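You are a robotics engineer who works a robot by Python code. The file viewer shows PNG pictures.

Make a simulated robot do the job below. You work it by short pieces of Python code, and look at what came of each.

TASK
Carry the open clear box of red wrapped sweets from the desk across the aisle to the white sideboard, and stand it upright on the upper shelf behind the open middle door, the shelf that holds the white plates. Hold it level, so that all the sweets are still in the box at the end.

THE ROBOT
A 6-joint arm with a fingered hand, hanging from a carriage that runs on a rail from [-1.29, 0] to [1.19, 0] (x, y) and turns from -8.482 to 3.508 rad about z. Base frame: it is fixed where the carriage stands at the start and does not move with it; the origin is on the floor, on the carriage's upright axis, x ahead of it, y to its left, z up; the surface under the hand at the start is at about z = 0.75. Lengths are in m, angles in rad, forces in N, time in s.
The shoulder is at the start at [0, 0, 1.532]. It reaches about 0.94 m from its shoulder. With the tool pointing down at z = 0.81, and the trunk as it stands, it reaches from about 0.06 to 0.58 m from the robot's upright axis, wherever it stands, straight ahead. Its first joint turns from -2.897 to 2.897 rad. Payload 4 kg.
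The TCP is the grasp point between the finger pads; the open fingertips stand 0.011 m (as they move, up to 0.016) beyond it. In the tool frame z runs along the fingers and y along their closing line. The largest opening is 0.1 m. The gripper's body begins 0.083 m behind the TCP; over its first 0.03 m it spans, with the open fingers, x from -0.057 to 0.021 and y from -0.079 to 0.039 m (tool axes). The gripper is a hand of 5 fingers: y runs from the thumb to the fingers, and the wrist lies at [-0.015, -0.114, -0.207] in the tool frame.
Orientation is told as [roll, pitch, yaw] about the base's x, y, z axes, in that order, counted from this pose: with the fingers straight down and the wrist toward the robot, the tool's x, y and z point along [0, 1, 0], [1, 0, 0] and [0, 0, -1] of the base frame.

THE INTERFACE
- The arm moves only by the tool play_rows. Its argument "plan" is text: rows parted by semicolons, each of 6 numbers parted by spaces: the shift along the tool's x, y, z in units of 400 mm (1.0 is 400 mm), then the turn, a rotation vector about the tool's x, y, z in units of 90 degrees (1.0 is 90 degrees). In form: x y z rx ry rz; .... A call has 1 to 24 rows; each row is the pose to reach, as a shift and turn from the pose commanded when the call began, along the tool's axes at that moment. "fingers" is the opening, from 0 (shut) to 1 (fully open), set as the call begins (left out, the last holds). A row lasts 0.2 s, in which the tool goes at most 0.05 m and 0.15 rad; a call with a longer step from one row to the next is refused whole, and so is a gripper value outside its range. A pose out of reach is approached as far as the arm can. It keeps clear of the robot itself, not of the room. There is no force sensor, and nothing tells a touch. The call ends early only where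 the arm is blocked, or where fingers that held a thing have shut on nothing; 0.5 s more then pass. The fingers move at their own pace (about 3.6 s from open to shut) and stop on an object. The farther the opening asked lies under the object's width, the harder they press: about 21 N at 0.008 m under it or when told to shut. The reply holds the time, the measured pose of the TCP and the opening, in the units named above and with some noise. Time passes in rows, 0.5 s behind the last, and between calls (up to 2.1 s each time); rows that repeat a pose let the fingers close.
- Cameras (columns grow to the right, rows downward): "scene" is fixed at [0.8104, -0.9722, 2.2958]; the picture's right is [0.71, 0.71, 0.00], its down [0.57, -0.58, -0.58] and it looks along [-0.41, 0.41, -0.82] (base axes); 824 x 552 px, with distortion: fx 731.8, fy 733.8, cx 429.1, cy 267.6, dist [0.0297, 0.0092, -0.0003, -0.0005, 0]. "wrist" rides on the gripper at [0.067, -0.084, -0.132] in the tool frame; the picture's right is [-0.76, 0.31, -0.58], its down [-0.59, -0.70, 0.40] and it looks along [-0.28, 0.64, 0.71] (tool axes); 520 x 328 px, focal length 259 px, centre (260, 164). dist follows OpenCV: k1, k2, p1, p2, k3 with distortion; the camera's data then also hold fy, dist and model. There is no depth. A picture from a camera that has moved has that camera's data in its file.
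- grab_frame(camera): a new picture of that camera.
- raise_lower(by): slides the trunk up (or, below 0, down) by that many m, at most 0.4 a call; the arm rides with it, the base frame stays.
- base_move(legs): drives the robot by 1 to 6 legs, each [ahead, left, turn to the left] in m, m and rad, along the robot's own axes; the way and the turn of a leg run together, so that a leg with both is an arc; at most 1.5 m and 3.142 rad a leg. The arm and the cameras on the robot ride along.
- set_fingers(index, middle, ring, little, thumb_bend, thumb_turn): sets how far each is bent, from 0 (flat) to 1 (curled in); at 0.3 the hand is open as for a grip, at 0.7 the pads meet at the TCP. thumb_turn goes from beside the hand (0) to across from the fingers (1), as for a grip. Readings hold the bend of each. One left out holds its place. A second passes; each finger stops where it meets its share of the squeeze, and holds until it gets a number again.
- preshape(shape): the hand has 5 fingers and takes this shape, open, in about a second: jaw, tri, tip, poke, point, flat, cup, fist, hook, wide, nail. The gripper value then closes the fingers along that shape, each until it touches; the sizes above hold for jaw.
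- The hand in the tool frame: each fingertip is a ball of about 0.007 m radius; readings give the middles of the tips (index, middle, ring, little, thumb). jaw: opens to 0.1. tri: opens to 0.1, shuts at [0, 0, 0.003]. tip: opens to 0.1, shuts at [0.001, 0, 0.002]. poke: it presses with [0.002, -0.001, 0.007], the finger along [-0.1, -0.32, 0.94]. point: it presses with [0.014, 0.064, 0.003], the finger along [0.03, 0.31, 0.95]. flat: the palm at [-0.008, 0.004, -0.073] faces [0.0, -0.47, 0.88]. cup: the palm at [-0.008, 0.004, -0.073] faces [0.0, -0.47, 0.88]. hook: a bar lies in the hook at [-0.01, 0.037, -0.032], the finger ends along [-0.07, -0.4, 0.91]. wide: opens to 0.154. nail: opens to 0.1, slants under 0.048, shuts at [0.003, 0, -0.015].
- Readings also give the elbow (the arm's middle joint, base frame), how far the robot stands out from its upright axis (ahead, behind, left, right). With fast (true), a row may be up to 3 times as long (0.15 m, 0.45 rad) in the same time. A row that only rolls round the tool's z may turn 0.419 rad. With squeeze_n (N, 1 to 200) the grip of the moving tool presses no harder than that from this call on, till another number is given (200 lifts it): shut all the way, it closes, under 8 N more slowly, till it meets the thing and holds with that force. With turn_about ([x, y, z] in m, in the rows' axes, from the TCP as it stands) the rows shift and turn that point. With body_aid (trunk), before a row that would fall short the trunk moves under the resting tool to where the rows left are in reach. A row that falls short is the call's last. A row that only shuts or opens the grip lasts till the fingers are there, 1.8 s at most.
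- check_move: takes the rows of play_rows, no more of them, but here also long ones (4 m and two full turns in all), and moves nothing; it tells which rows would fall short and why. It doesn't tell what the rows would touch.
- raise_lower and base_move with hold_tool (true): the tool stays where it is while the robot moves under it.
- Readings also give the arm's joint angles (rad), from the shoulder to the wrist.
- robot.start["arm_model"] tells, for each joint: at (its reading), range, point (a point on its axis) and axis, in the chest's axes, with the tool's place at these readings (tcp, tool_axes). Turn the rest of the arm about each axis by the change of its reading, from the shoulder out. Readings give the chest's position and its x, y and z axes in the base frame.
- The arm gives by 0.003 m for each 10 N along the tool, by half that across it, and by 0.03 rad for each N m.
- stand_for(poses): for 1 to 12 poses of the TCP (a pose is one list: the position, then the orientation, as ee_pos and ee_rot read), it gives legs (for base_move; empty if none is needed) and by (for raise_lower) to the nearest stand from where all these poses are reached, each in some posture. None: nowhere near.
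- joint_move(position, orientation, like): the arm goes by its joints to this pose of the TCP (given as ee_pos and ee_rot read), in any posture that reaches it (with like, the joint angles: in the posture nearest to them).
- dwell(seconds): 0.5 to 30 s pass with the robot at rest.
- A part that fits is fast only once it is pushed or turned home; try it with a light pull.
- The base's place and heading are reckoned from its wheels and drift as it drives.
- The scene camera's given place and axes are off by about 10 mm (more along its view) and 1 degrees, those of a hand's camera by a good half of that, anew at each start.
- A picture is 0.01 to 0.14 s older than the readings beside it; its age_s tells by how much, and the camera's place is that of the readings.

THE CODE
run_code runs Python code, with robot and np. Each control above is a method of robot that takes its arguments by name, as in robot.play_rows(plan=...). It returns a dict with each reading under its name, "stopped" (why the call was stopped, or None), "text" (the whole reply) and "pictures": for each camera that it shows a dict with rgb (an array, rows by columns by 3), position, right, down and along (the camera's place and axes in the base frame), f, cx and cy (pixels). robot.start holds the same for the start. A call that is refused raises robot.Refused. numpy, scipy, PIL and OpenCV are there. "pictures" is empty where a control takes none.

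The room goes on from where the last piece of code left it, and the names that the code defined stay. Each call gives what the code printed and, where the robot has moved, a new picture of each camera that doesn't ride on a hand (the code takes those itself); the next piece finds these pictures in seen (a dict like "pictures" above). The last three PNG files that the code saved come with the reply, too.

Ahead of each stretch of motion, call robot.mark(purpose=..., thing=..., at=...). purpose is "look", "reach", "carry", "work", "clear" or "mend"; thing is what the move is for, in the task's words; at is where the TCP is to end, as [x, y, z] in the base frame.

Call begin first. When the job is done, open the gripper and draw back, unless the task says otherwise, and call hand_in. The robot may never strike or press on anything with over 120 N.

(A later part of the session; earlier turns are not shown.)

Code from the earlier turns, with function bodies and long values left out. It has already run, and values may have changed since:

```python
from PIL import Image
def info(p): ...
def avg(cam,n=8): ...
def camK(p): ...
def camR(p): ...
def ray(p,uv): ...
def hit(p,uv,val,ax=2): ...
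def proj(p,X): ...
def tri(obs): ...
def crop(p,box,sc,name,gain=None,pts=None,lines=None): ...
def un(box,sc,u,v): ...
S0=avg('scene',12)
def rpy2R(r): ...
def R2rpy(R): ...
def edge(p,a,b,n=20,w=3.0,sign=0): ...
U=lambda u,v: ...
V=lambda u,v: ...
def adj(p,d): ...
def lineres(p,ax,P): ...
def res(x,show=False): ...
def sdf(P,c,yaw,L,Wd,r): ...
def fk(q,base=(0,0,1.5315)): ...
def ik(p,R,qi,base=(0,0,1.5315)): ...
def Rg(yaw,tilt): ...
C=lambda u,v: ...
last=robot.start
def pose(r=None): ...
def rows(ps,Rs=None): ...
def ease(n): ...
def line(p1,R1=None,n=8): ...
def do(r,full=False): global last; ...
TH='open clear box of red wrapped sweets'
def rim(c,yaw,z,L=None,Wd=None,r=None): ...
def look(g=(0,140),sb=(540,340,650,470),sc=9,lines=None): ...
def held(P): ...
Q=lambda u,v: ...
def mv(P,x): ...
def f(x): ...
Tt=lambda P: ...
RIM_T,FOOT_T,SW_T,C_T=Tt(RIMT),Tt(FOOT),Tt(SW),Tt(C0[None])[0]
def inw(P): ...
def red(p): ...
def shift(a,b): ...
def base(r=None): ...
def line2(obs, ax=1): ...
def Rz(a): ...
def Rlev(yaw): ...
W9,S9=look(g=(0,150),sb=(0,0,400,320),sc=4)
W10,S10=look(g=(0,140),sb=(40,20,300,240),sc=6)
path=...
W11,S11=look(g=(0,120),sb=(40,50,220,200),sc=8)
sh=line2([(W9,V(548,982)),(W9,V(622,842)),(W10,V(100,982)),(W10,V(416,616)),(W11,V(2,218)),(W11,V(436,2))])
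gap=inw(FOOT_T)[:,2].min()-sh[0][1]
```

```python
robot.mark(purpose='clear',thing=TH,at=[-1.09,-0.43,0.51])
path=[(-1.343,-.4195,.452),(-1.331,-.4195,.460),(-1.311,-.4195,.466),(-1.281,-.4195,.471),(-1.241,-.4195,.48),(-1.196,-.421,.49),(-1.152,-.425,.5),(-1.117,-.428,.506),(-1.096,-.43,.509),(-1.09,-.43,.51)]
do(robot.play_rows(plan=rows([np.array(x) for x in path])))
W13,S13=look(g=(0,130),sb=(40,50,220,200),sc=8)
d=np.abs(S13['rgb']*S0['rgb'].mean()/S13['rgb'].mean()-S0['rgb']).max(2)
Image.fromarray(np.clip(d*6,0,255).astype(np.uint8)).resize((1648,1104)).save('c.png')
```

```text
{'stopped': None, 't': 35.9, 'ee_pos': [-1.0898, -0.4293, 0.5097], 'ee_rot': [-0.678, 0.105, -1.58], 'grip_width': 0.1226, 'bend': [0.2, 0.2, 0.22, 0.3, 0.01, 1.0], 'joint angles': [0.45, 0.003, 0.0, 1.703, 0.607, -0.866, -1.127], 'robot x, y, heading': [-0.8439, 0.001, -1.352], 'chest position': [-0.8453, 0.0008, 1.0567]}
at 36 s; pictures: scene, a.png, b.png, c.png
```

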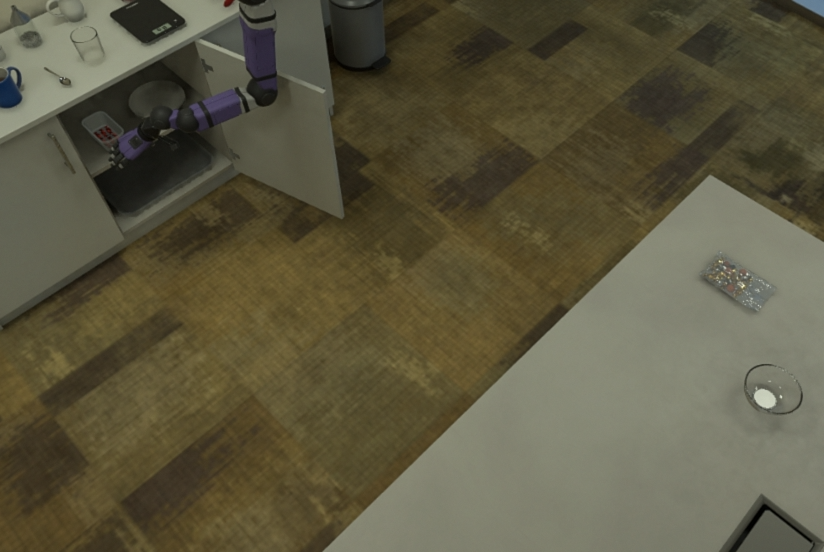

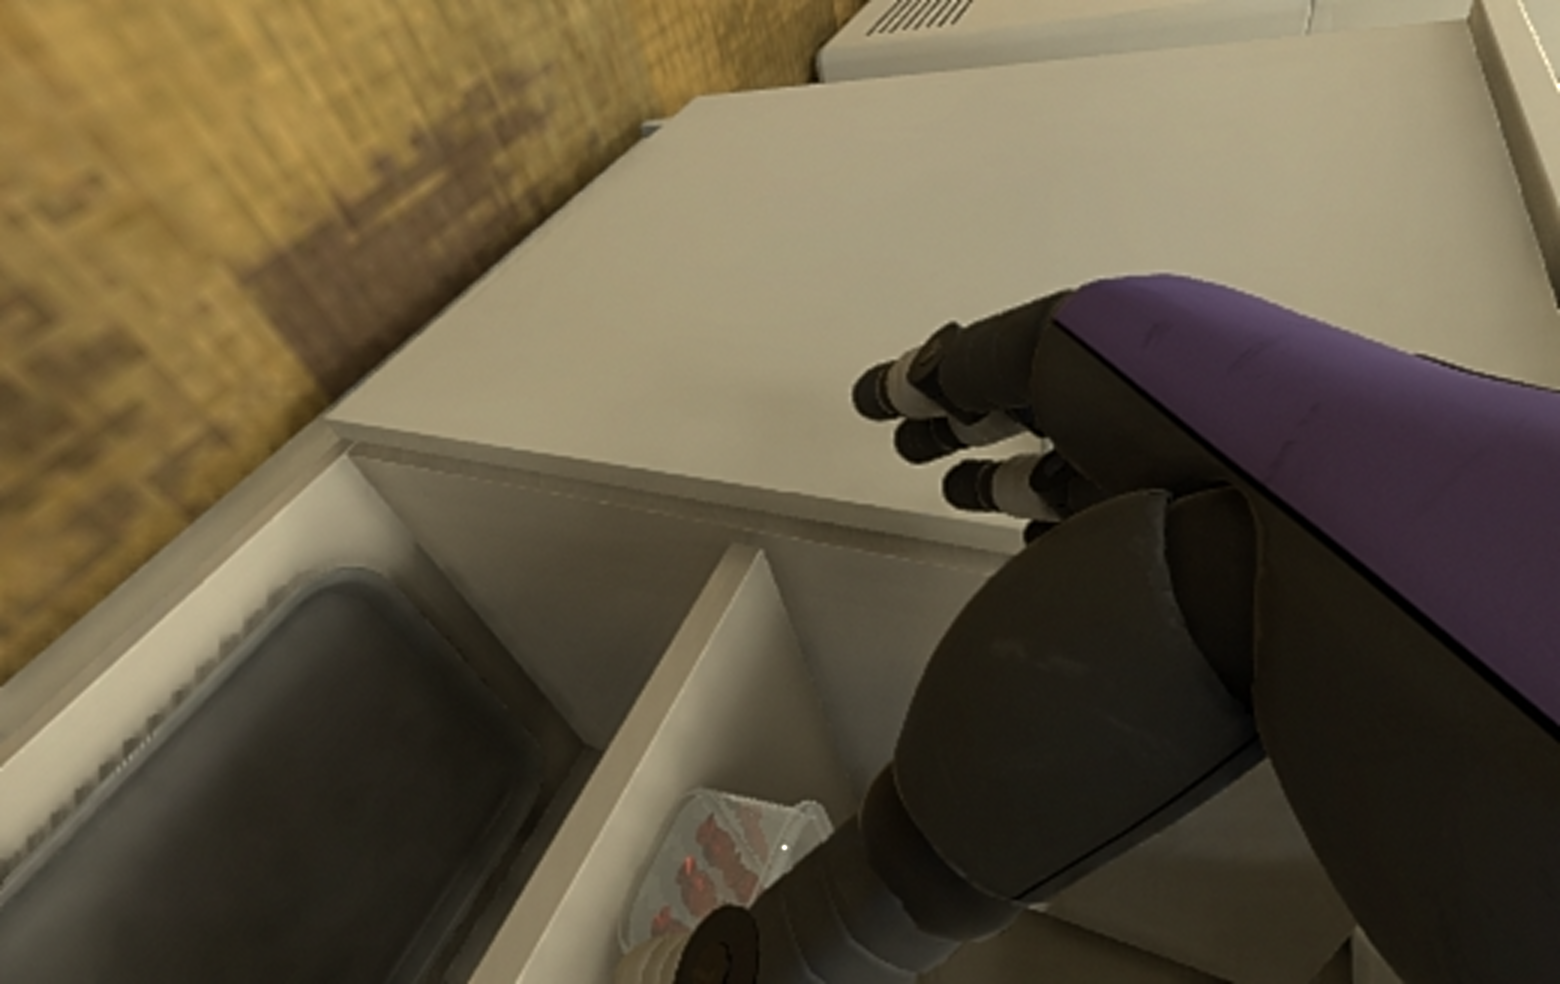

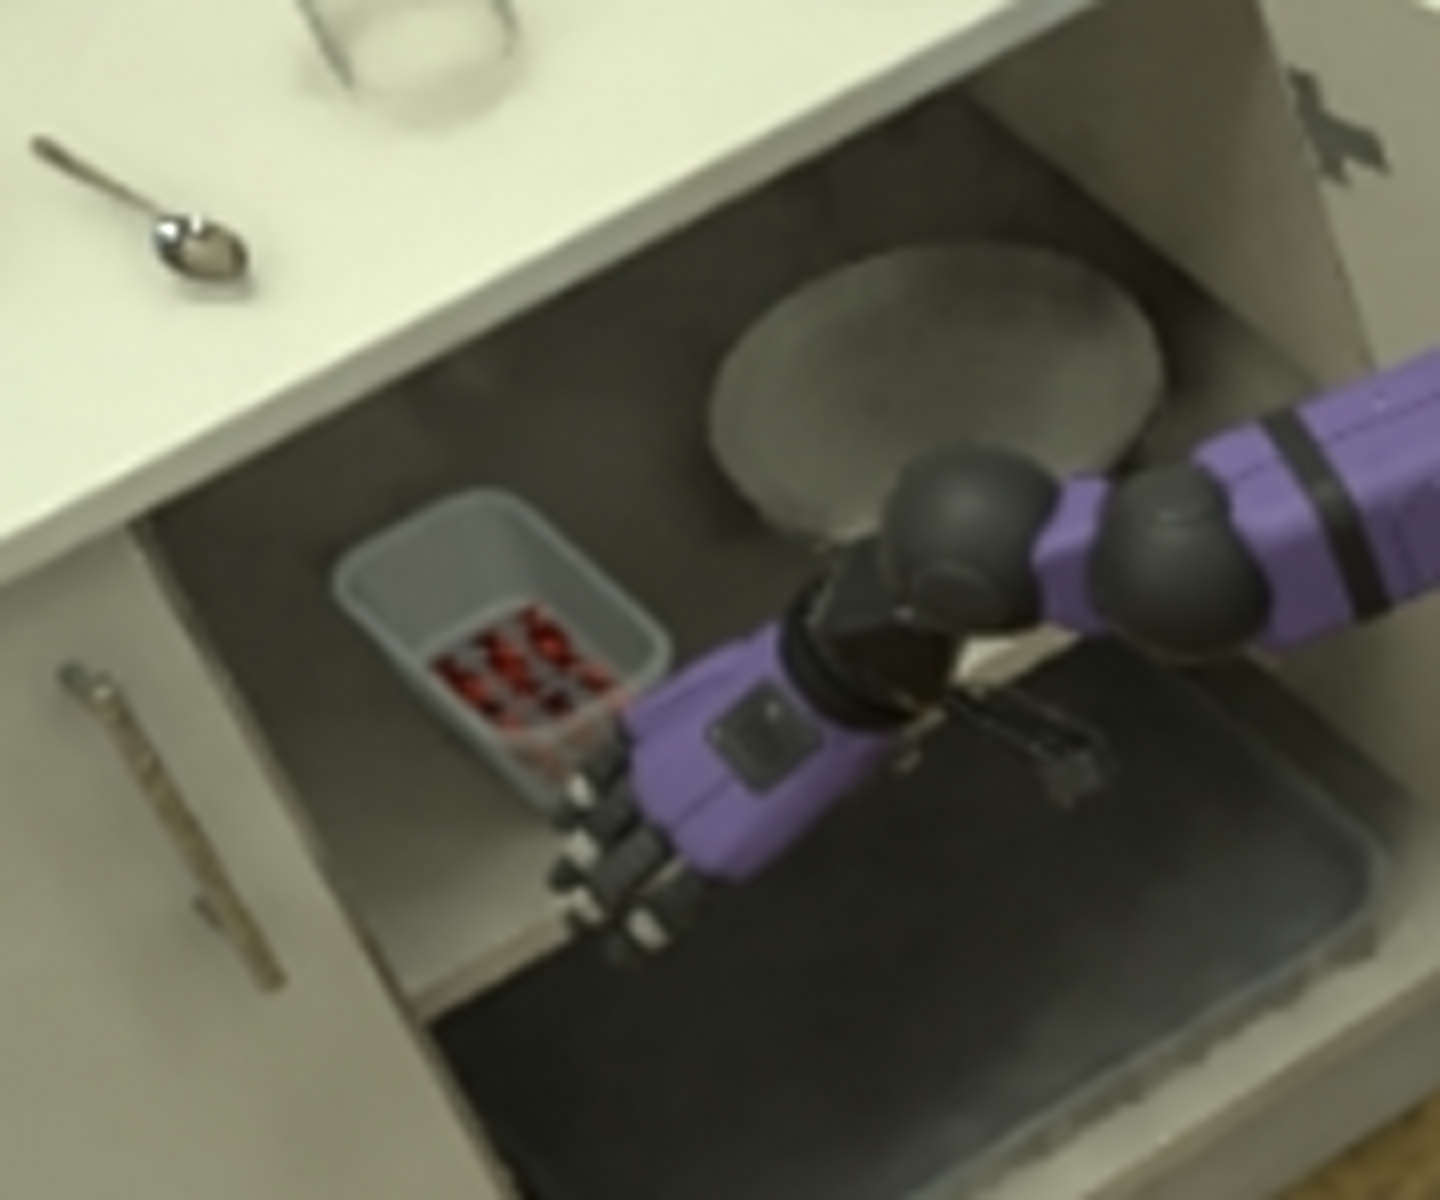

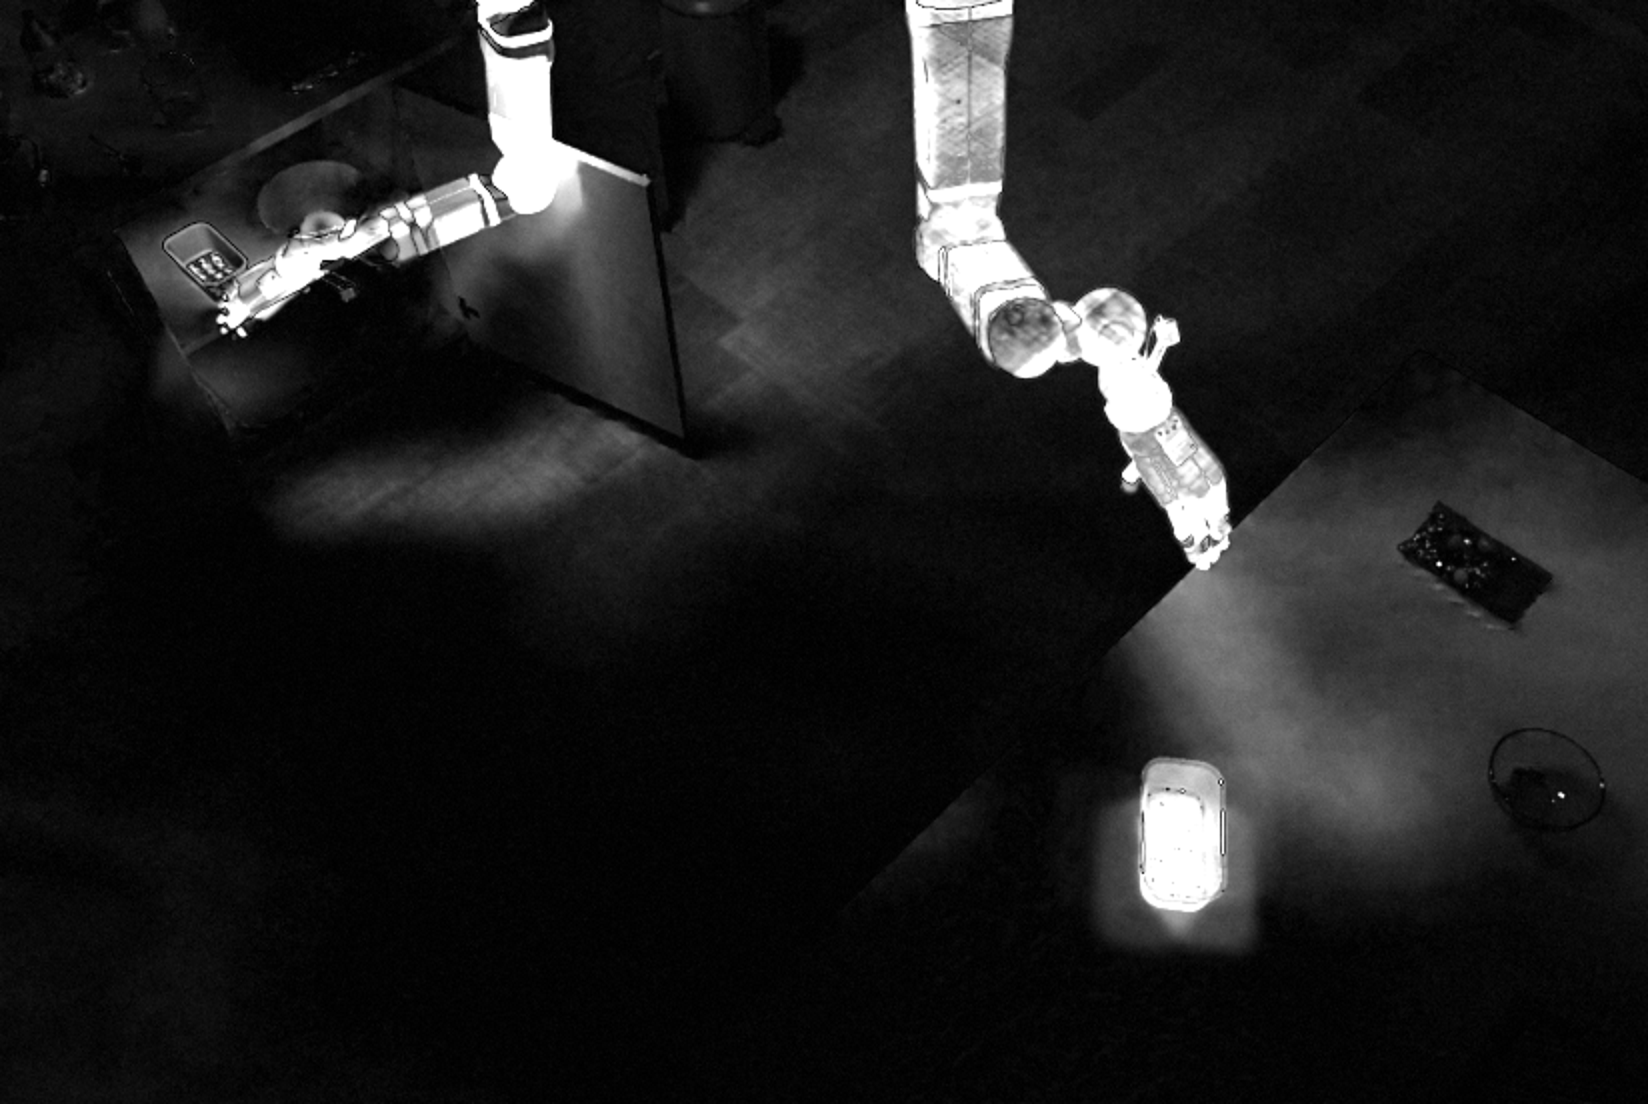

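Request:
hand_in()

```text
Handed in.
```

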